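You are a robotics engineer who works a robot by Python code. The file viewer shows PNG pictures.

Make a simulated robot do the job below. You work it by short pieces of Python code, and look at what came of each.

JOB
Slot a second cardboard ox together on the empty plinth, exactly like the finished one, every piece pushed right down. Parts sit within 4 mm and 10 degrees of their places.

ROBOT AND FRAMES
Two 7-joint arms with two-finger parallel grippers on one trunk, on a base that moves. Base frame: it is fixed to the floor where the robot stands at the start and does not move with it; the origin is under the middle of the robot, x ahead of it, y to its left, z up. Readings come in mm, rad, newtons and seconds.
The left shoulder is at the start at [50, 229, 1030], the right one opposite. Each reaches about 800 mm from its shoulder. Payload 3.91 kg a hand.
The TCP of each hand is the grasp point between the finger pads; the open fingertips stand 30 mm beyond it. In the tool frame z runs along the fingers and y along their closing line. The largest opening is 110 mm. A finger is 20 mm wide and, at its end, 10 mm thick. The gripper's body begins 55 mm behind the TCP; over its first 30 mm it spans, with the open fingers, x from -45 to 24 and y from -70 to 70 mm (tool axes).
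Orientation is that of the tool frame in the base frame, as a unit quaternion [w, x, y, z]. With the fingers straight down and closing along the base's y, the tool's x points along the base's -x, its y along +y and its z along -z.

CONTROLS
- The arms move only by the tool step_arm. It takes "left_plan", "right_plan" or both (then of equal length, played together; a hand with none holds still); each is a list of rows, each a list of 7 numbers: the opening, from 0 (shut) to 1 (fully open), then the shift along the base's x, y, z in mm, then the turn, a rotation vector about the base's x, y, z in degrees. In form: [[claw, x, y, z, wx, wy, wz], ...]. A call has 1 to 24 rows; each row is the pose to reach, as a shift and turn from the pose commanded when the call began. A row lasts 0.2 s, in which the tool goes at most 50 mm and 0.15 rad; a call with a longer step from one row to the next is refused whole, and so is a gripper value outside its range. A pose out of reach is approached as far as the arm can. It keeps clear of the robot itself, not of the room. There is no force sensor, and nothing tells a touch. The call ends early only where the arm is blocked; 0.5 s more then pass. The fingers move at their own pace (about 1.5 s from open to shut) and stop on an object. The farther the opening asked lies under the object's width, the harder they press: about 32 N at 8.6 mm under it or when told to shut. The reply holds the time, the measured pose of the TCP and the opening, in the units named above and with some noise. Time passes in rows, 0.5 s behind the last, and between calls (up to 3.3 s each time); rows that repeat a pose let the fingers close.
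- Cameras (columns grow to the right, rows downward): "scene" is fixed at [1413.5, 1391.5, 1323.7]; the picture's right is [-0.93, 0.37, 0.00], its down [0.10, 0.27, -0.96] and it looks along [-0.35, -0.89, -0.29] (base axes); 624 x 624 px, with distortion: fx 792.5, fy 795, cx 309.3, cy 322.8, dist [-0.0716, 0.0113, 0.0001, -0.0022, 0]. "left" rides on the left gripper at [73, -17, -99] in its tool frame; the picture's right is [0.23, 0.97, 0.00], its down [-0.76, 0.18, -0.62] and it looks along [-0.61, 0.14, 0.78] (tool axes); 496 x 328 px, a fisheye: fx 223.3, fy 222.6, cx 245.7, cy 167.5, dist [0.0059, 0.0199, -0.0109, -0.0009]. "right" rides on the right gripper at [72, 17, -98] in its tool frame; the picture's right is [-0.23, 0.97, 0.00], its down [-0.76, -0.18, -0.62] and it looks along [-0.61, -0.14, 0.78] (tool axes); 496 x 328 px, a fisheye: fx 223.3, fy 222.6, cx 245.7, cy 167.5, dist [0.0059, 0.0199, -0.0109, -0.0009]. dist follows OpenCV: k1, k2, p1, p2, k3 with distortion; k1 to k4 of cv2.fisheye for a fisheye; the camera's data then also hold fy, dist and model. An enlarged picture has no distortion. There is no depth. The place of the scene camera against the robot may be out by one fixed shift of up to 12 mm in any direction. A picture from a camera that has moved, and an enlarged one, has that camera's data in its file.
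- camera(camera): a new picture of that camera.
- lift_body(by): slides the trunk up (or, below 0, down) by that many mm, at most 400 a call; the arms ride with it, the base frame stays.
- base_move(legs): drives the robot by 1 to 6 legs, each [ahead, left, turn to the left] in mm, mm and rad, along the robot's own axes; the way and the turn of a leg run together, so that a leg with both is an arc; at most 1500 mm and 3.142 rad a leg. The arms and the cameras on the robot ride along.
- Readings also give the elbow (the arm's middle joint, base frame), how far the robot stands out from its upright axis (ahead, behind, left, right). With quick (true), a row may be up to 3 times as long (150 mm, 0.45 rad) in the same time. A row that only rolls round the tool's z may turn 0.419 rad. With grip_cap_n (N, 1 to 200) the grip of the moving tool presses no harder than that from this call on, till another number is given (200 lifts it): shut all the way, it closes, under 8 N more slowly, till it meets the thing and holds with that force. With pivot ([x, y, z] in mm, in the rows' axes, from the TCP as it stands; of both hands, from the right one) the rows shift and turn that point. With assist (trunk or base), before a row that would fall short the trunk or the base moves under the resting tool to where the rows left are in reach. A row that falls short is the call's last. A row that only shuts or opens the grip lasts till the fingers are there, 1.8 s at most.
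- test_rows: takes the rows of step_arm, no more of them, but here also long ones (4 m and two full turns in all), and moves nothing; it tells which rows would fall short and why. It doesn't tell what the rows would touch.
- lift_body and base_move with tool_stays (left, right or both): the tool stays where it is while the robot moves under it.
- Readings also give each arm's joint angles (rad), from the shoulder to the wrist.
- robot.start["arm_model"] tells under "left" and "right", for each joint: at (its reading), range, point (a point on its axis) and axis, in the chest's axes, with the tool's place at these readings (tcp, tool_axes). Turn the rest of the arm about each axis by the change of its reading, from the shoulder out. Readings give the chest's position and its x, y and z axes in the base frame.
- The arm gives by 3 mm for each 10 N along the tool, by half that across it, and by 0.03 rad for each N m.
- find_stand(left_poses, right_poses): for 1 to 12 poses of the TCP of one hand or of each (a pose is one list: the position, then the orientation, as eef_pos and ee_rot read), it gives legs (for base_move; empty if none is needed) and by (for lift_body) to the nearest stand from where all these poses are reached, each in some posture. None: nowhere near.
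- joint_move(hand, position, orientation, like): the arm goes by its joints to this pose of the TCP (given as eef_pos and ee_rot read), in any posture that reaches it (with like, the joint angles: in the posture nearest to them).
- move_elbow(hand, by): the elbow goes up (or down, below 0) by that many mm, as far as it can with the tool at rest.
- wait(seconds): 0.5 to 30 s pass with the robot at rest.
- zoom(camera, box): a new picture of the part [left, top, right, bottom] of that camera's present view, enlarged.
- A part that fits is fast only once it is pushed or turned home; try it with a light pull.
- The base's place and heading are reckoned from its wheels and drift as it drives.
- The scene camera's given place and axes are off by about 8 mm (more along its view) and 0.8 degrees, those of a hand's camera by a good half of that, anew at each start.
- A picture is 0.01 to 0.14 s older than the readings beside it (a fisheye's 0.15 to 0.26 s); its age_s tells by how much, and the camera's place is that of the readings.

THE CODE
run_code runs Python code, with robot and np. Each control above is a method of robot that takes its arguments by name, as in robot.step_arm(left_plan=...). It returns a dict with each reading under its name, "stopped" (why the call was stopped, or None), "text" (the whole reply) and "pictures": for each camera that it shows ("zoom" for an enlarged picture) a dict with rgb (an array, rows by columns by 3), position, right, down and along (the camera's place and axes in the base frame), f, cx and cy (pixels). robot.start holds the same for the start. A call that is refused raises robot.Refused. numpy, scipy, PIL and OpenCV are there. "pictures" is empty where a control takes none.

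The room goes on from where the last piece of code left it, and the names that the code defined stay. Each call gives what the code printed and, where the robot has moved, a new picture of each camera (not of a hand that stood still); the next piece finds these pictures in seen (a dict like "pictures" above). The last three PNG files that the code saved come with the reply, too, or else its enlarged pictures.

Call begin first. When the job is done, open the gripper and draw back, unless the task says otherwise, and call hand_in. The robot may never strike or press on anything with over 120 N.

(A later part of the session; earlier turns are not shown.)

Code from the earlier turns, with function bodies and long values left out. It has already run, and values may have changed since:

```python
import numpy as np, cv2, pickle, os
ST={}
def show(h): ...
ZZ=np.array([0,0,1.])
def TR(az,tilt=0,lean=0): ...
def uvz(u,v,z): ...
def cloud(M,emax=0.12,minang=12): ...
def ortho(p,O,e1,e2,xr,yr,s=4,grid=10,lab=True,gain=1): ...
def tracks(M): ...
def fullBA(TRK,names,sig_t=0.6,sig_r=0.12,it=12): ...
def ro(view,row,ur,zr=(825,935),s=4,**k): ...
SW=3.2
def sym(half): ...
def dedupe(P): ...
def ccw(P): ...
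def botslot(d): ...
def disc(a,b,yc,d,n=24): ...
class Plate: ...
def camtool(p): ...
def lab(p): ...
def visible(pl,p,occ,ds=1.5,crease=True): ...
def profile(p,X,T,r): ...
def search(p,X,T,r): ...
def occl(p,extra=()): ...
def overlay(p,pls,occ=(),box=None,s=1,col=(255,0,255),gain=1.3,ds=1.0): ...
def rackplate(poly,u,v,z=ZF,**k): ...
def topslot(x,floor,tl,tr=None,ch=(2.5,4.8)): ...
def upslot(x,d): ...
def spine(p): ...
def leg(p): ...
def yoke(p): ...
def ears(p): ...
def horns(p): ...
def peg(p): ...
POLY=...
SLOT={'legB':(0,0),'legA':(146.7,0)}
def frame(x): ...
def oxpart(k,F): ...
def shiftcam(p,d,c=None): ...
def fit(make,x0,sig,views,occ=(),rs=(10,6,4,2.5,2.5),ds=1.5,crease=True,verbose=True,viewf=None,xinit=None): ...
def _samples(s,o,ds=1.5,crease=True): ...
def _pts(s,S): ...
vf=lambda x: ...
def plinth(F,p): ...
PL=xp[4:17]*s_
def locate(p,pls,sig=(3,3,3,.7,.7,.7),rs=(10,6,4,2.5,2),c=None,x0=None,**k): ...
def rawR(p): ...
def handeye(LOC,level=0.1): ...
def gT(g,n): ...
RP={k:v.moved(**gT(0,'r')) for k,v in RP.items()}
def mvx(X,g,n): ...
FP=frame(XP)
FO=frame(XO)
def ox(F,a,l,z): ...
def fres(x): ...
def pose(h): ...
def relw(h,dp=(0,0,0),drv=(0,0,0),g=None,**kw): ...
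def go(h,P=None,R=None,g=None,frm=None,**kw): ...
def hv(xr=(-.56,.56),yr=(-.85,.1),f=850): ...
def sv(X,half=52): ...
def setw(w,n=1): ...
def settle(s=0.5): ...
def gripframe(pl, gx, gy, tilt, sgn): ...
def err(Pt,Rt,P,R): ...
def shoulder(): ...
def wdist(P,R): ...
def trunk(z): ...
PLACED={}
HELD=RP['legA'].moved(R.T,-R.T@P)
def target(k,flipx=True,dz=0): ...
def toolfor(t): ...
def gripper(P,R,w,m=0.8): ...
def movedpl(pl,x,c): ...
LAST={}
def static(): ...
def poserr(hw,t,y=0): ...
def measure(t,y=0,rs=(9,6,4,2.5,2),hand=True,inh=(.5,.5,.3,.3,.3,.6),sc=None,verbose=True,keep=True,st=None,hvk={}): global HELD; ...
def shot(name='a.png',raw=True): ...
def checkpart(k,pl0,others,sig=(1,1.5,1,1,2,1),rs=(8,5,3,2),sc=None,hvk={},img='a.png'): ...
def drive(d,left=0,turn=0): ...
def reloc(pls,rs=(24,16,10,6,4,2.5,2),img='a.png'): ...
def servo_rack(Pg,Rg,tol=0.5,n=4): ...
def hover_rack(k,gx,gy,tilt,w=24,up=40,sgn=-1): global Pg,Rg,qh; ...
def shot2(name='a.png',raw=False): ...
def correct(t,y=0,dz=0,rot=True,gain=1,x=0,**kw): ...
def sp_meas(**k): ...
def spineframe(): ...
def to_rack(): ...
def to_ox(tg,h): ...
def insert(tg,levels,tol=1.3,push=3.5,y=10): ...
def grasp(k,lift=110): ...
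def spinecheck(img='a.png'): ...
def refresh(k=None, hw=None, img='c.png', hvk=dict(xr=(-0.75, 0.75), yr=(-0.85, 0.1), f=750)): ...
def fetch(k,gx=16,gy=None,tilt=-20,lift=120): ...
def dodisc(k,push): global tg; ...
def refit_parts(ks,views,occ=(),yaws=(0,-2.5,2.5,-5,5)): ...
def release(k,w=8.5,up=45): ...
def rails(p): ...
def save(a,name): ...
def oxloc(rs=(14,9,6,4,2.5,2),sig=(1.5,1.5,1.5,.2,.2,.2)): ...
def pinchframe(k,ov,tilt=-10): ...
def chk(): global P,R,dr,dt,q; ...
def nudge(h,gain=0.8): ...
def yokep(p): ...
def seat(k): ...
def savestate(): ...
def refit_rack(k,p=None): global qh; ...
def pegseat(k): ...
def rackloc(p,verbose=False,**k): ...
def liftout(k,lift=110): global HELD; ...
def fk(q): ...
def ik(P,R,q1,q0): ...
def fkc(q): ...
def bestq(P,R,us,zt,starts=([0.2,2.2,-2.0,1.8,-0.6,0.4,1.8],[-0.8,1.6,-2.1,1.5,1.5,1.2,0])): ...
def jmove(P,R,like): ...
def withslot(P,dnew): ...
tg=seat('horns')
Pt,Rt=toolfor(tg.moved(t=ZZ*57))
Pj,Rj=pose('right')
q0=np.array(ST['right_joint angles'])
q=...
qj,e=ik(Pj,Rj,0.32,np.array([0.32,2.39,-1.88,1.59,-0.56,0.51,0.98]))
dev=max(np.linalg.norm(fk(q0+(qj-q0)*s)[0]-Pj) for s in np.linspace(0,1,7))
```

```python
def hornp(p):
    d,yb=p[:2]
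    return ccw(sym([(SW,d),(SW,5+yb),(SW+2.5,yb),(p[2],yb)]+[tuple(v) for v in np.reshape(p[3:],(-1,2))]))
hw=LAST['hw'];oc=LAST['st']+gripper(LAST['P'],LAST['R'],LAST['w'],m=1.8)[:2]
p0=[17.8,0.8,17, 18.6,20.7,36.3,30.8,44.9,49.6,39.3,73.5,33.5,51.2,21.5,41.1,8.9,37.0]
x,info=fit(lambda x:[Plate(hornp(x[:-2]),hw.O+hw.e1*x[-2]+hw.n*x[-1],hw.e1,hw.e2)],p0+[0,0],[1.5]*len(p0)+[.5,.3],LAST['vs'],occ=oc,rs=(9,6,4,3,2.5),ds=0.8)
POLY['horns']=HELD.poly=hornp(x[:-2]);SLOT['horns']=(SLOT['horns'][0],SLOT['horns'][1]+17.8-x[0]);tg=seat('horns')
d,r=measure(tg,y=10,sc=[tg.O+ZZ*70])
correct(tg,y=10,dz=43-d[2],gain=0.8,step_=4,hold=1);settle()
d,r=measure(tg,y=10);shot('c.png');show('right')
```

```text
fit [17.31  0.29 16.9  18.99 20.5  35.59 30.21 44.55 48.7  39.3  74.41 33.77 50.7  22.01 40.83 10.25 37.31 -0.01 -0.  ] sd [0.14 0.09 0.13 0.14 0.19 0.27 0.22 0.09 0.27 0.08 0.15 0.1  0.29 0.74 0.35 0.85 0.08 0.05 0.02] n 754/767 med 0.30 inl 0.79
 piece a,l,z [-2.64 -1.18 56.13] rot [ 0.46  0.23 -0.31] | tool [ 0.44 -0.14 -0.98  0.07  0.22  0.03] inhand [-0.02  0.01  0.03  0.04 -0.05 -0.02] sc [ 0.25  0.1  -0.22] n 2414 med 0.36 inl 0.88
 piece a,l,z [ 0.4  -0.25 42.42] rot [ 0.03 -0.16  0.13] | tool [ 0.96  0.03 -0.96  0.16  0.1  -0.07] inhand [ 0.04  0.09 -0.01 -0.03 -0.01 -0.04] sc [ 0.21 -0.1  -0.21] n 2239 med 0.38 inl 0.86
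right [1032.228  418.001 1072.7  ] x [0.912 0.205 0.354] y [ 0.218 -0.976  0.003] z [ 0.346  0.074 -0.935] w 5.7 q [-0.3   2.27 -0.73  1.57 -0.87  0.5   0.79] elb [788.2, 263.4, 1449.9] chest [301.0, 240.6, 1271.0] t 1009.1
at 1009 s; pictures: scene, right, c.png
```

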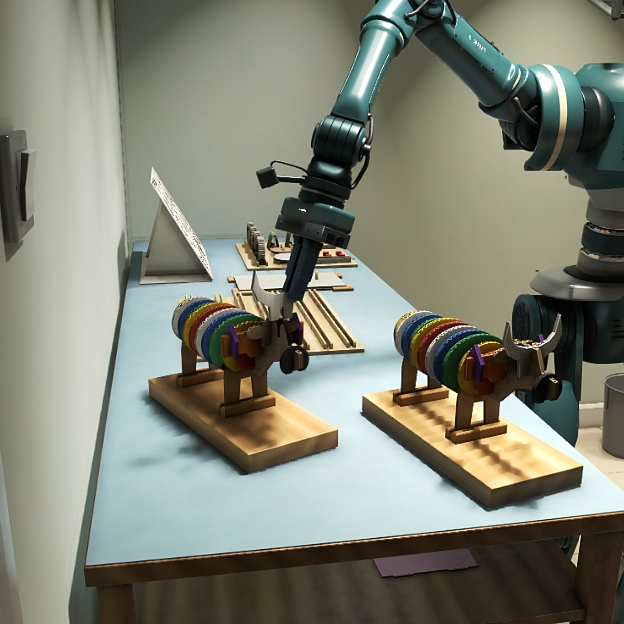

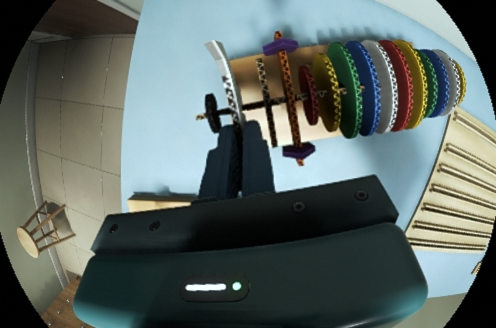

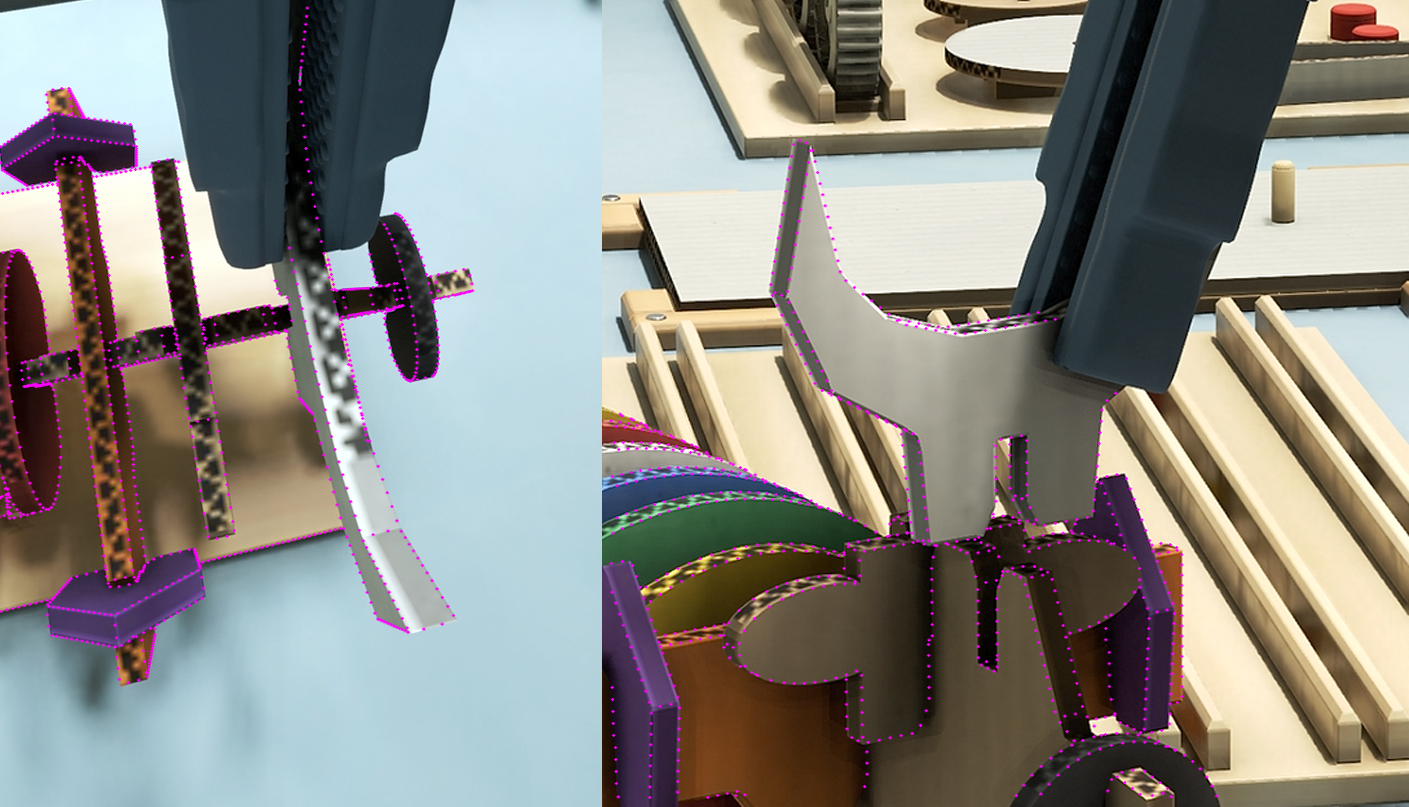

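```python
d=insert(tg,[23,12,3],tol=0.9,push=-0.3)
shot('c.png');show('right')
```

```text
piece a,l,z [ 0.13  0.45 23.59] rot [ 0.12 -0.25  0.09] | tool [ 0.35 -0.42 -1.41  0.01  0.15  0.07] inhand [ 0.01  0.06  0.02  0.03 -0.02  0.09] sc [ 0.2   0.02 -0.24] n 2246 med 0.40 inl 0.86
 piece a,l,z [ 0.01  0.25 10.99] rot [-0.24 -0.27  0.21] | tool [-0.06  0.11 -0.68  0.02 -0.15 -0.01] inhand [-0.06 -0.12 -0.01 -0.01  0.02 -0.12] sc [-0.3  -0.06 -0.24] n 2094 med 0.48 inl 0.79
 piece a,l,z [-0.16  0.21  4.05] rot [-0.31 -0.21  0.24] | tool [-0.18 -0.09  0.65  0.09 -0.06  0.13] inhand [ 0.01 -0.01 -0.01 -0.03  0.01 -0.03] sc [-0.41  0.08 -0.21] n 2101 med 0.52 inl 0.78
 piece a,l,z [ 0.04 -0.19  0.28] rot [-0.04  0.03  0.23] | tool [ 0.34 -1.07 -0.81  0.1   0.09  0.15] inhand [ 0.12  0.29 -0.02 -0.02 -0.01  0.1 ] sc [ 0.12 -0.22  0.01] n 2156 med 0.53 inl 0.78
right [1033.028  418.002 1028.6  ] x [0.912 0.205 0.354] y [ 0.218 -0.976  0.003] z [ 0.346  0.074 -0.935] w 5.7 q [-0.43  2.22 -0.69  1.55 -0.91  0.4   0.84] elb [799.6, 276.2, 1424.5] chest [300.9, 240.6, 1271.1] t 1017.5
at 1018 s; pictures: scene, right, c.png
```

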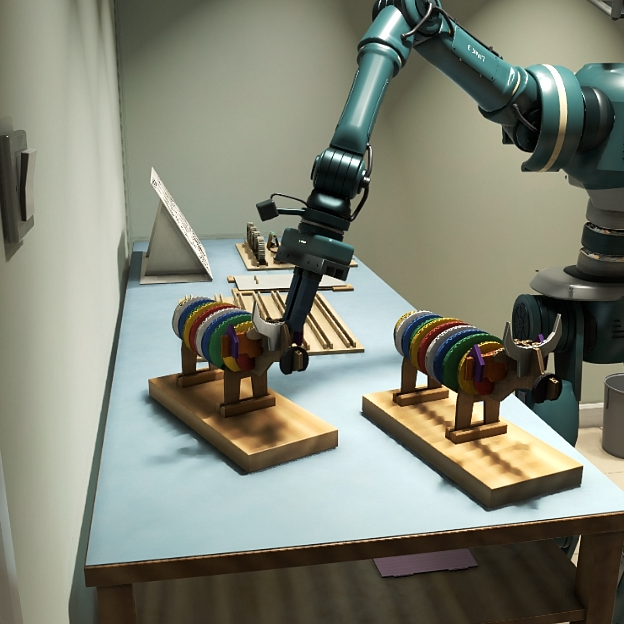

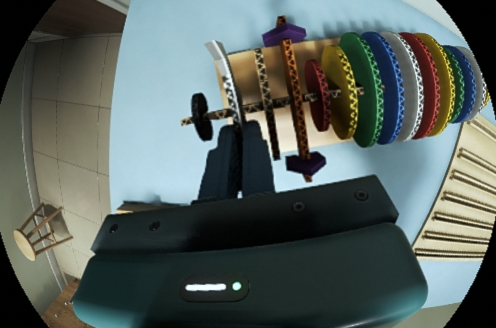

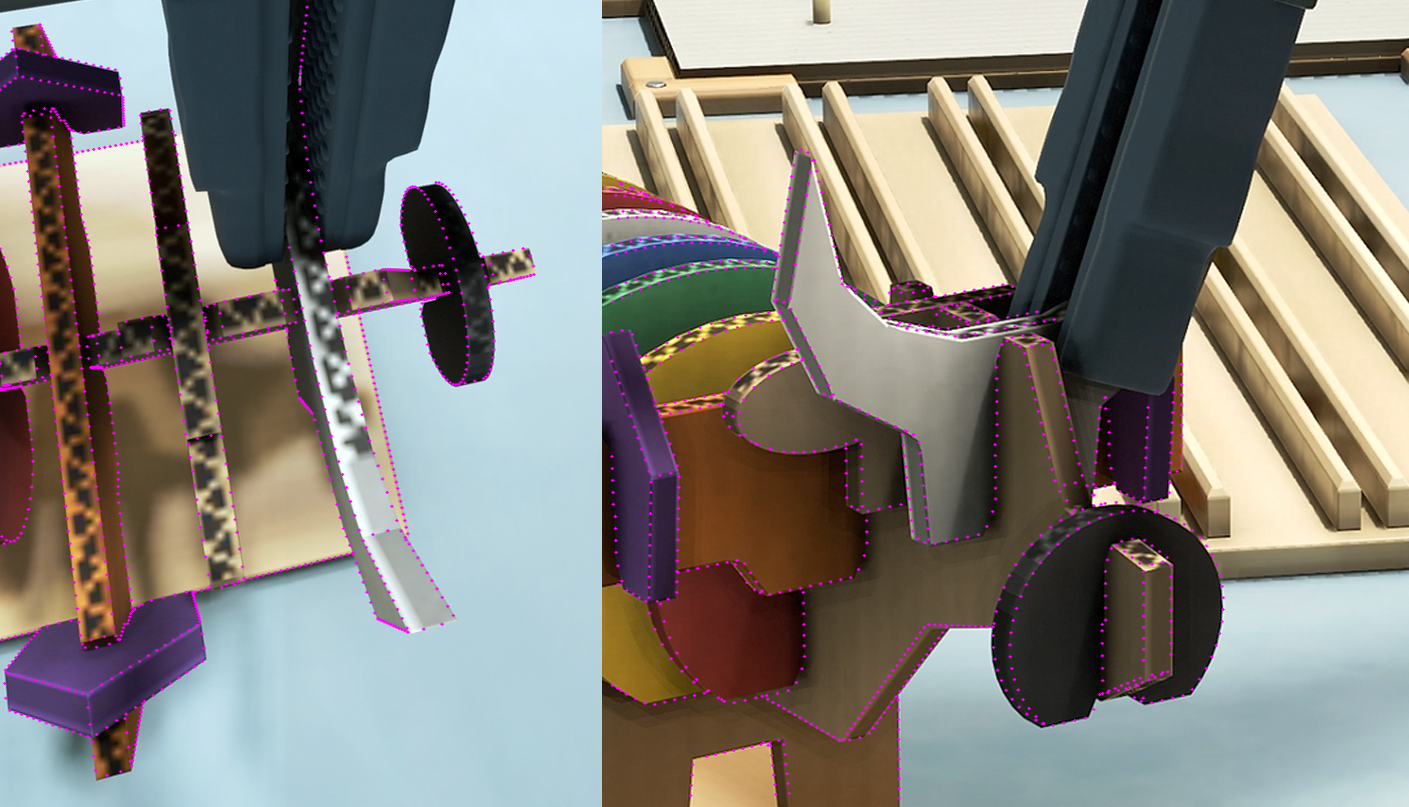

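```python
hw=LAST['hw'];setw(10);settle();print(ST['right_gripper_width'])
relw('right',ZZ*22,step_=3,hold=1);setw(24)
relw('right',ZZ*45,step_=8);settle()
refresh('horns',hw,img=None)
refit_parts(['yoke','pegA','pegB','ears','horns','muzzle'],LAST['vs'],gripper(LAST['P'],LAST['R'],LAST['w'],m=1.5),yaws=(0,))
LAST['st']=static();shot('c.png');savestate();show('right')
```

```text
9.5
 spine at rear/front leg [array([ 0.16, -0.08, -0.73]), array([ 0.16, -0.06, -0.35])] rot [ 0.03  0.15 -0.01] inl 0.85
  horns against its seat a,l,z [-0.05 -0.13  0.05] rot [ 0.09  0.03 -0.53]
   yoke a,l,z [-0.13 -0.29  0.09] rot [ 0.15 -0.2  -0.4 ] n 426 inl 0.86
   pegA a,l,z [-0.08  0.11 -0.2 ] rot [-0.66  0.31 -0.14] n 285 inl 0.87
   pegB a,l,z [ 0.09 -0.06 -0.09] rot [-0.09  0.15 -0.02] n 200 inl 0.94
   ears a,l,z [0.   0.3  0.21] rot [0.44 0.19 0.3 ] n 302 inl 0.84
   horns a,l,z [-0.05 -0.12  0.04] rot [ 0.11  0.03 -0.52] n 667 inl 0.80
   muzzle a,l,z [-0.16 -0.07  0.19] rot [ 0.67 -0.08 -0.78] n 255 inl 0.87
right [1033.628  417.702 1095.6  ] x [0.912 0.206 0.354] y [ 0.218 -0.976  0.005] z [ 0.346  0.072 -0.935] w 24.4 q [-0.24  2.3  -0.75  1.57 -0.85  0.55  0.76] elb [781.0, 251.9, 1459.1] chest [301.0, 240.6, 1271.0] t 1023.5
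at 1023 s; pictures: scene, right, c.png
```

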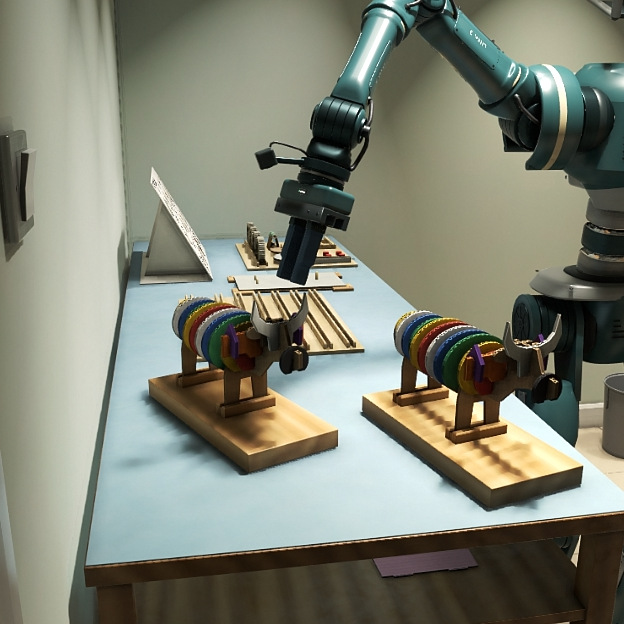

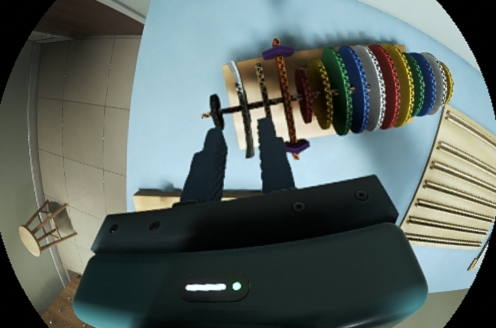

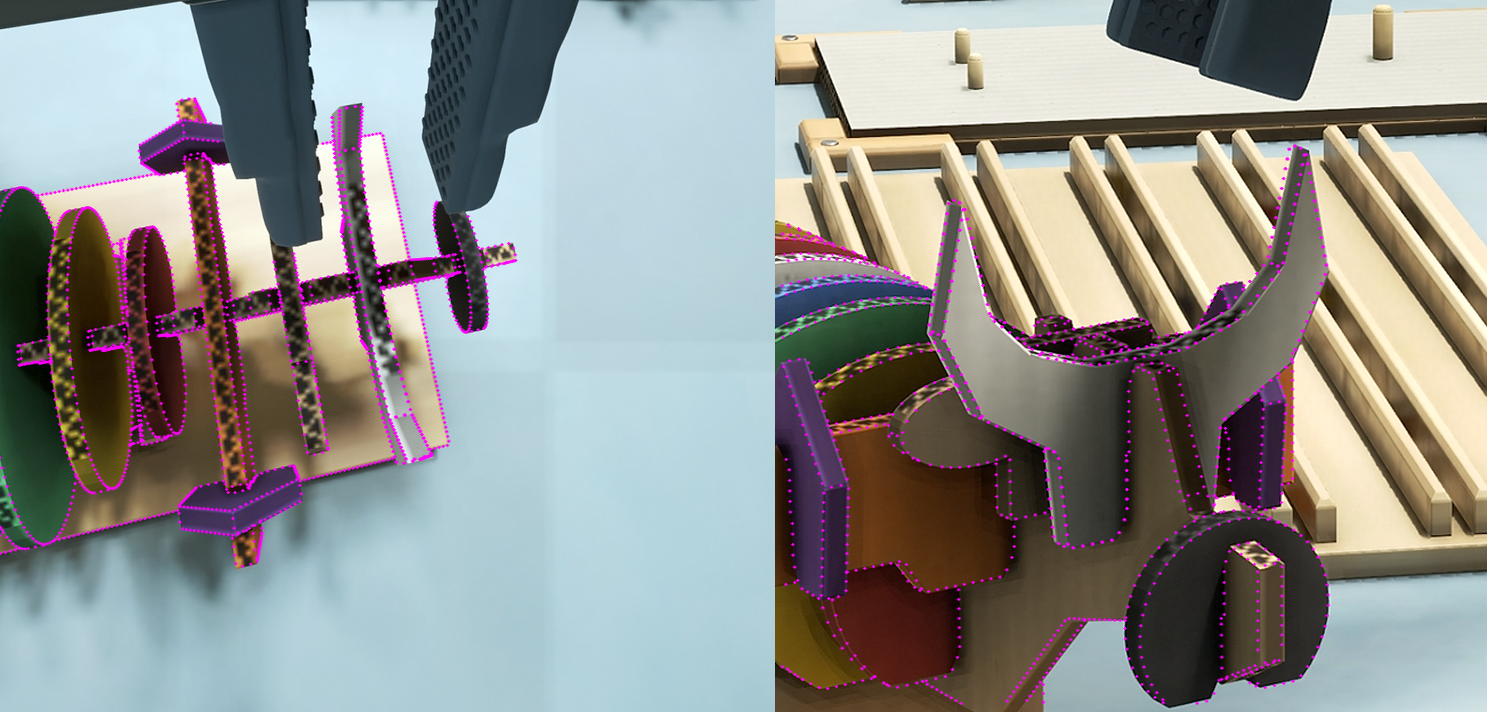

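```python
relw('right',ZZ*25,step_=12)
Pv=ox(FP,75,-30,0);Pv[2]=1110
go('right',[Pv[0],Pv[1],1120],TR(12.3,-15),step_=25);settle();show('right')
SCS=[ox(FP,10,0,100),ox(FP,130,0,60)]
refresh(img=None,hvk=dict(xr=(-.85,.85),yr=(-.85,.1),f=750))
vs=LAST['vs'];oc=gripper(LAST['P'],LAST['R'],LAST['w'],m=1.5)
refit_parts(['yellowS','whiteM','blueM','greenM','yellowL','redL','whiteL','blueL','greenL','yellowM','redS'],vs,oc,yaws=(0,))
for k in('legA','legB'):
    oth=plinth(FP,PL)+[v for n,v in PLACED.items() if n!=k]+oc
    x,info=fit(lambda x:[movedpl(PLACED[k],x,[0,40,0])],np.zeros(6),[.7,1,.7,1,1,1],vs,occ=oth,rs=(7,4,2.5,2),ds=1.5,verbose=False)
    t=oxpart(k,FP);h=movedpl(PLACED[k],x,[0,40,0])
    if h.e1@t.e1<0: t=Plate(t.poly,t.O,-t.e1,t.e2)
    print(k,[v.round(2) for v in poserr(h,t,40)],info['n'],'%.2f'%info['inl'])
save(overlay(vs[0],static(),ds=2.5),'c.png')
```

```text
right [1066.55   251.726 1118.8  ] x [0.943 0.207 0.262] y [ 0.216 -0.976 -0.003] z [ 0.255  0.06  -0.965] w 24.4 q [ 0.32  2.26 -1.26  1.45 -0.74  0.76  0.25] elb [773.4, 144.9, 1444.8] chest [301.0, 240.7, 1271.0] t 1026.9
 spine at rear/front leg [array([ 0.28,  0.02, -0.51]), array([ 0.28, -0.01, -0.16])] rot [0.03 0.14 0.01] inl 0.86
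   yellowS a,l,z [0.05 0.08 0.3 ] rot [ 0.   -0.17  0.05] n 191 inl 0.95
   whiteM a,l,z [-0.3   0.2  -0.01] rot [ 0.55  0.11 -0.73] n 345 inl 0.88
   blueM a,l,z [-0.04 -0.08  0.17] rot [ 0.24 -0.2   0.06] n 359 inl 0.90
   greenM a,l,z [-0.06  0.24  0.17] rot [-0.1  -0.21  0.06] n 283 inl 0.95
   yellowL a,l,z [-0.    0.42 -0.13] rot [-0.2  -0.33 -0.01] n 339 inl 0.85
   redL a,l,z [-0.04 -0.07 -0.25] rot [0.19 0.02 0.36] n 464 inl 0.87
   whiteL a,l,z [-0.09  0.26 -0.11] rot [0.46 0.14 0.56] n 560 inl 0.77
   blueL a,l,z [ 0.05 -0.01 -0.42] rot [0.04 0.13 0.3 ] n 508 inl 0.92
   greenL a,l,z [ 0.08  0.01 -0.38] rot [0.14 0.   0.03] n 455 inl 0.88
   yellowM a,l,z [-0.33  0.18 -0.18] rot [ 0.56 -0.15 -0.16] n 344 inl 0.96
   redS a,l,z [-0.3  -0.23 -0.6 ] rot [ 0.32 -0.12 -0.13] n 217 inl 0.91
legA [array([ 0.08, -0.11,  0.41]), array([ 0.28, -0.05,  0.22])] 167 0.98
legB [array([-0.36,  0.03,  0.33]), array([ 0.2 , -0.25,  0.13])] 206 0.94
at 1027 s; pictures: scene, right, c.png
```

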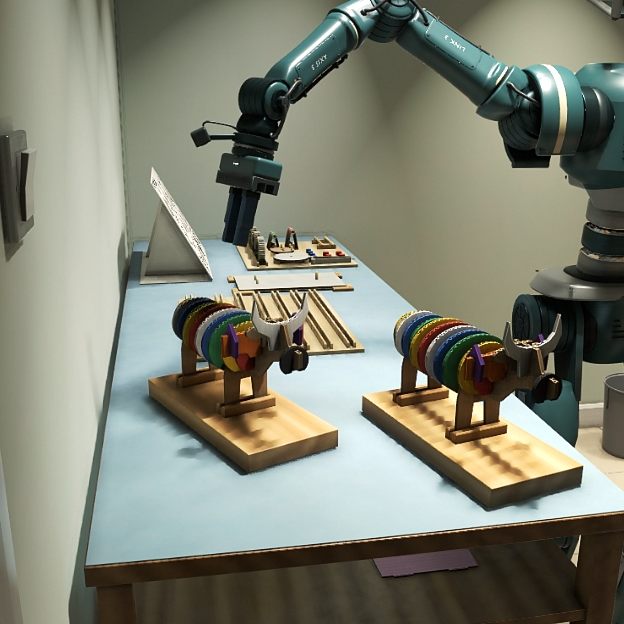

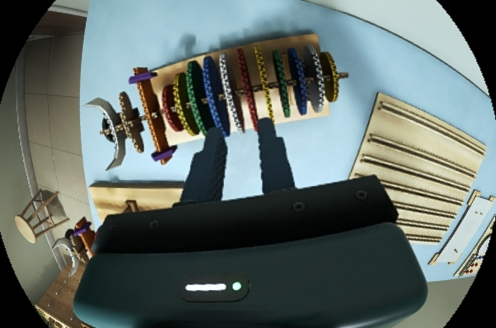

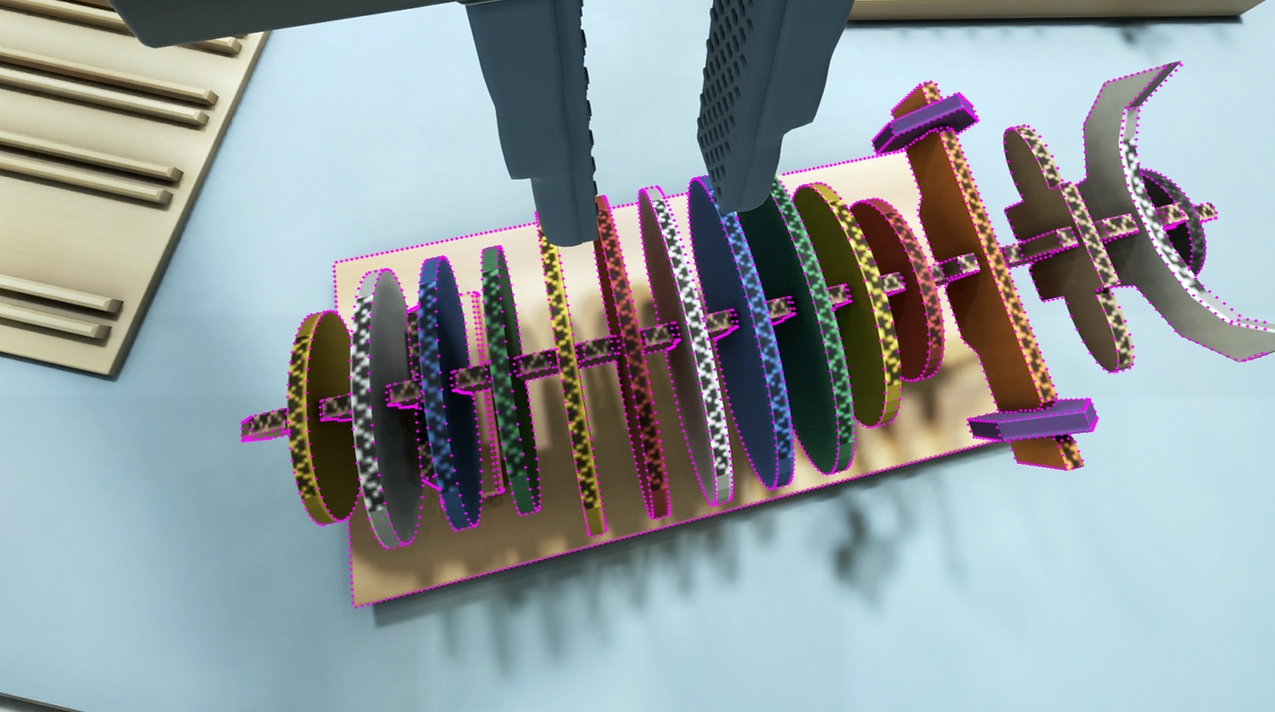

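```python
go('right',uvz(220,950,1125),TR(325,-15));go('right',uvz(60,900,1110),TR(275,-15));setw(110);settle(2);show('right')
BP=np.array(FP[1:]).T;BO=np.array(FO[1:]).T;Rm=BO@BP.T
def tr(pl): return pl.moved(Rm,FO[0]-FP[0],FP[0])
cp={k:tr(v) for k,v in PLACED.items()};plo=plinth(FO,PL)
zs=[sv(ox(FO,a,0,z)) for a,z in((20,95),(120,95),(235,125),(140,25))]
x,info=fit(lambda x:list(cp.values())+plo,np.zeros(3),[1.5]*3,None,viewf=lambda x:[shiftcam(z,x) for z in zs],rs=(9,6,4,2.5,2),ds=2)
zs=[shiftcam(z,x) for z in zs]
for k in cp:
    oth=plo+[v for n,v in cp.items() if n!=k]
    try:
        x,info=fit(lambda x:[movedpl(cp[k],x,[0,25,0])],np.zeros(6),[1,2,1,1,1,1.5],zs,occ=oth,rs=(8,5,3,2),ds=1.5,verbose=False)
        print(k,x.round(1),info['n'],'%.2f'%info['inl'])
    except Exception as e: print(k,'not seen')
a=sv(ox(FP,125,0,80),half=100);b=sv(ox(FO,125,0,80),half=108)
g=lambda im:(255*(im/255.)**(1/1.3)).astype(np.uint8)
save(np.hstack([g(a['rgb']),g(b['rgb'])]),'c.png')
save(np.hstack([overlay(zs[i],list(cp.values())+plo,ds=2) for i in(0,2)]),'d.png')
```

```text
right [ 894.618 -113.    1108.5  ] x [ 0.085 -0.963  0.257] y [-0.996 -0.087  0.001] z [ 0.021 -0.256 -0.966] w 109.6 q [ 0.47  2.49 -2.24  1.52 -0.33  0.68  1.  ] elb [706.6, 87.6, 1476.7] chest [299.8, 241.7, 1270.5] t 1034.5
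fit [-2.19 -3.34 -1.37] sd [0.09 0.14 0.06] n 4435/5148 med 0.57 inl 0.74
legA [ 0.2 -0.1 -0.2 -0.1  0.2  0. ] 401 0.88
legB [ 0.  -1.   0.   0.2 -0.4  0.1] 186 0.95
spine [ 0.4  0.4 -0.9 -0.3 -0.3 -0.1] 331 0.71
yellowS [ 0.1 -0.1  0.  -0.   0.1 -0. ] 58 0.95
whiteM [ 0.5  0.1  0.3  0.5  0.2 -0.4] 151 0.83
blueM [-0.1 -0.  -0.1  0.2  0.  -0.7] 191 0.94
greenM [ 0.   0.1  0.   0.4  0.2 -0.4] 147 0.95
yellowL [-0.1  0.5 -0.1  1.2  0.1 -0.5] 309 0.94
redL [-0.3  0.4 -0.4  1.3 -0.3 -0.9] 380 0.92
whiteL [-0.2  0.3 -0.3  1.5 -0.3 -1.3] 438 0.93
blueL [-0.3  0.5 -0.2  1.1 -0.2 -1. ] 444 0.96
greenL [-0.3  0.5 -0.5  1.3  0.  -0.9] 464 0.94
yellowM [ 0.   0.2  0.   0.4  0.3 -1.2] 359 0.96
redS [-0.3  0.4 -0.2 -0.5  0.5  0.3] 199 0.89
yoke [-0.3  0.   0.  -0.1 -0.1  0.1] 321 0.83
pegB [-0.5  0.2  0.6  0.  -0.1 -0. ] 49 1.00
pegA [-0.1  0.1  0.   0.4  0.1  0.1] 288 0.99
ears [-0.2  0.1 -0.1  0.2 -0.4  0. ] 187 0.86
muzzle [-0.4  0.1 -0.4  0.   0.4  0.7] 90 0.91
horns [-0.4 -0.  -0.2  0.5 -0.2  0.6] 394 0.87
at 1035 s; pictures: scene, right, c.png, d.png
```

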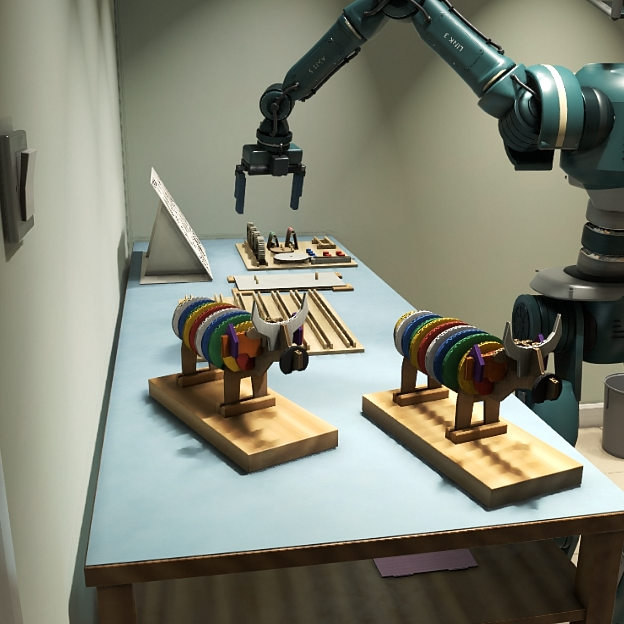

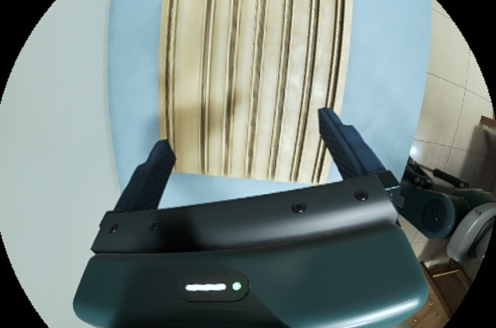

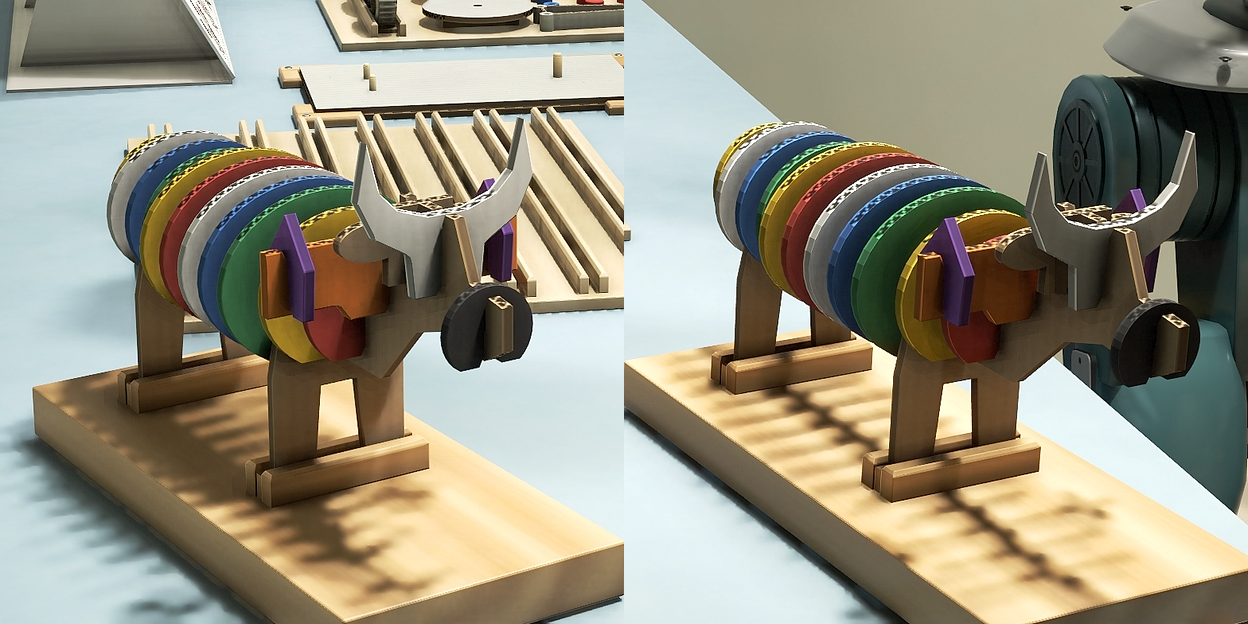

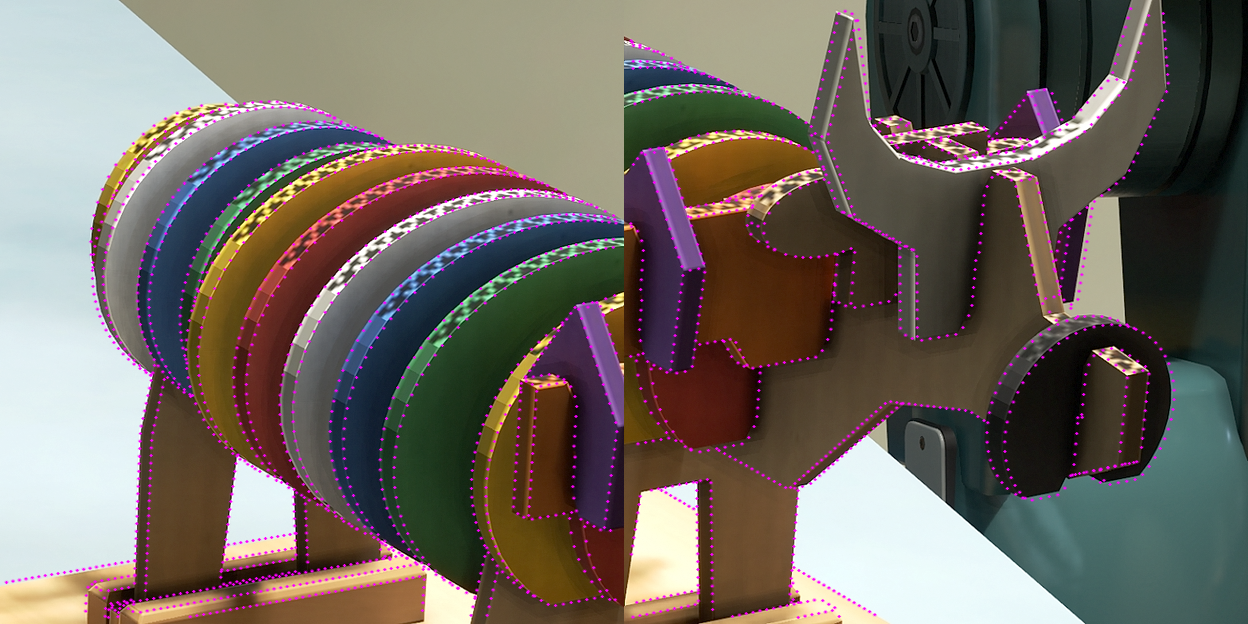

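```python
settle(5)
now=robot.camera(camera='scene')['pictures']['scene']['rgb'];st=robot.start['pictures']['scene']['rgb']
up=lambda im:cv2.resize(im[140:600,90:624],None,fx=1.4,fy=1.4,interpolation=cv2.INTER_CUBIC)
save(np.hstack([up(st),up(now)]),'c.png');show('right');show('left')
```

```text
right [ 894.618 -113.    1108.5  ] x [ 0.085 -0.963  0.257] y [-0.996 -0.087  0.001] z [ 0.021 -0.256 -0.966] w 109.6 q [ 0.47  2.49 -2.24  1.52 -0.33  0.68  1.  ] elb [706.6, 87.6, 1476.7] chest [299.8, 241.7, 1270.5] t 1039.5
left [ 113.583  614.927 1269.7  ] x [-0.203 -0.979 -0.003] y [-0.979  0.203  0.003] z [-0.003  0.003 -1.   ] w 109.8 q [ 2.59  1.06 -2.07  2.1  -0.97  1.71 -2.18] elb [-148.5, 482.1, 1407.5] chest [299.8, 241.7, 1270.5] t 1039.5
at 1040 s; pictures: scene, c.png
```

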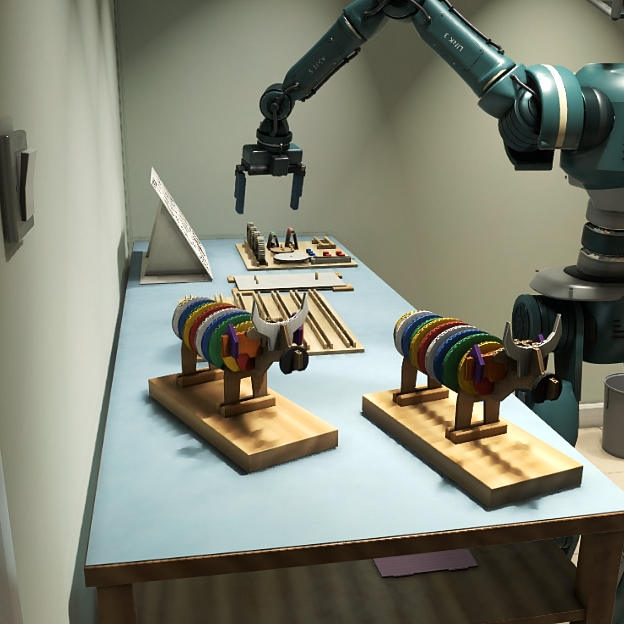

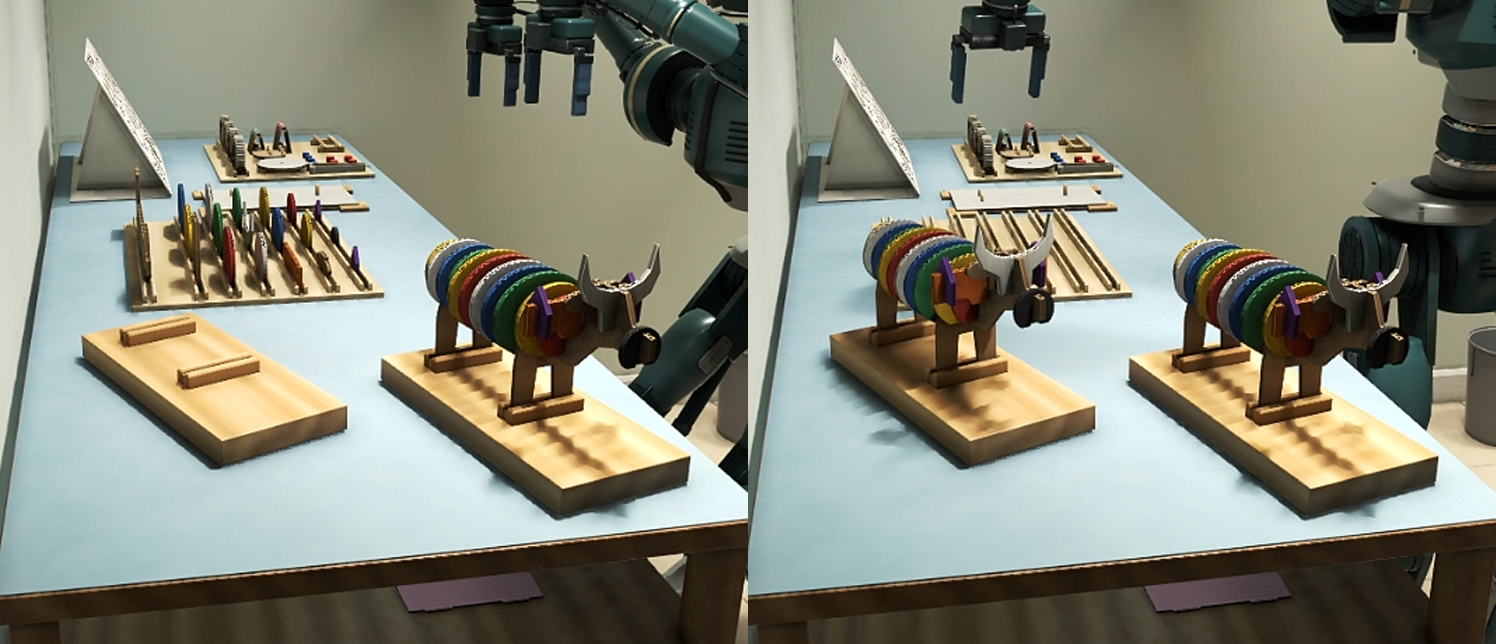

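Request:
hand_in()

```text
Handed in.
```

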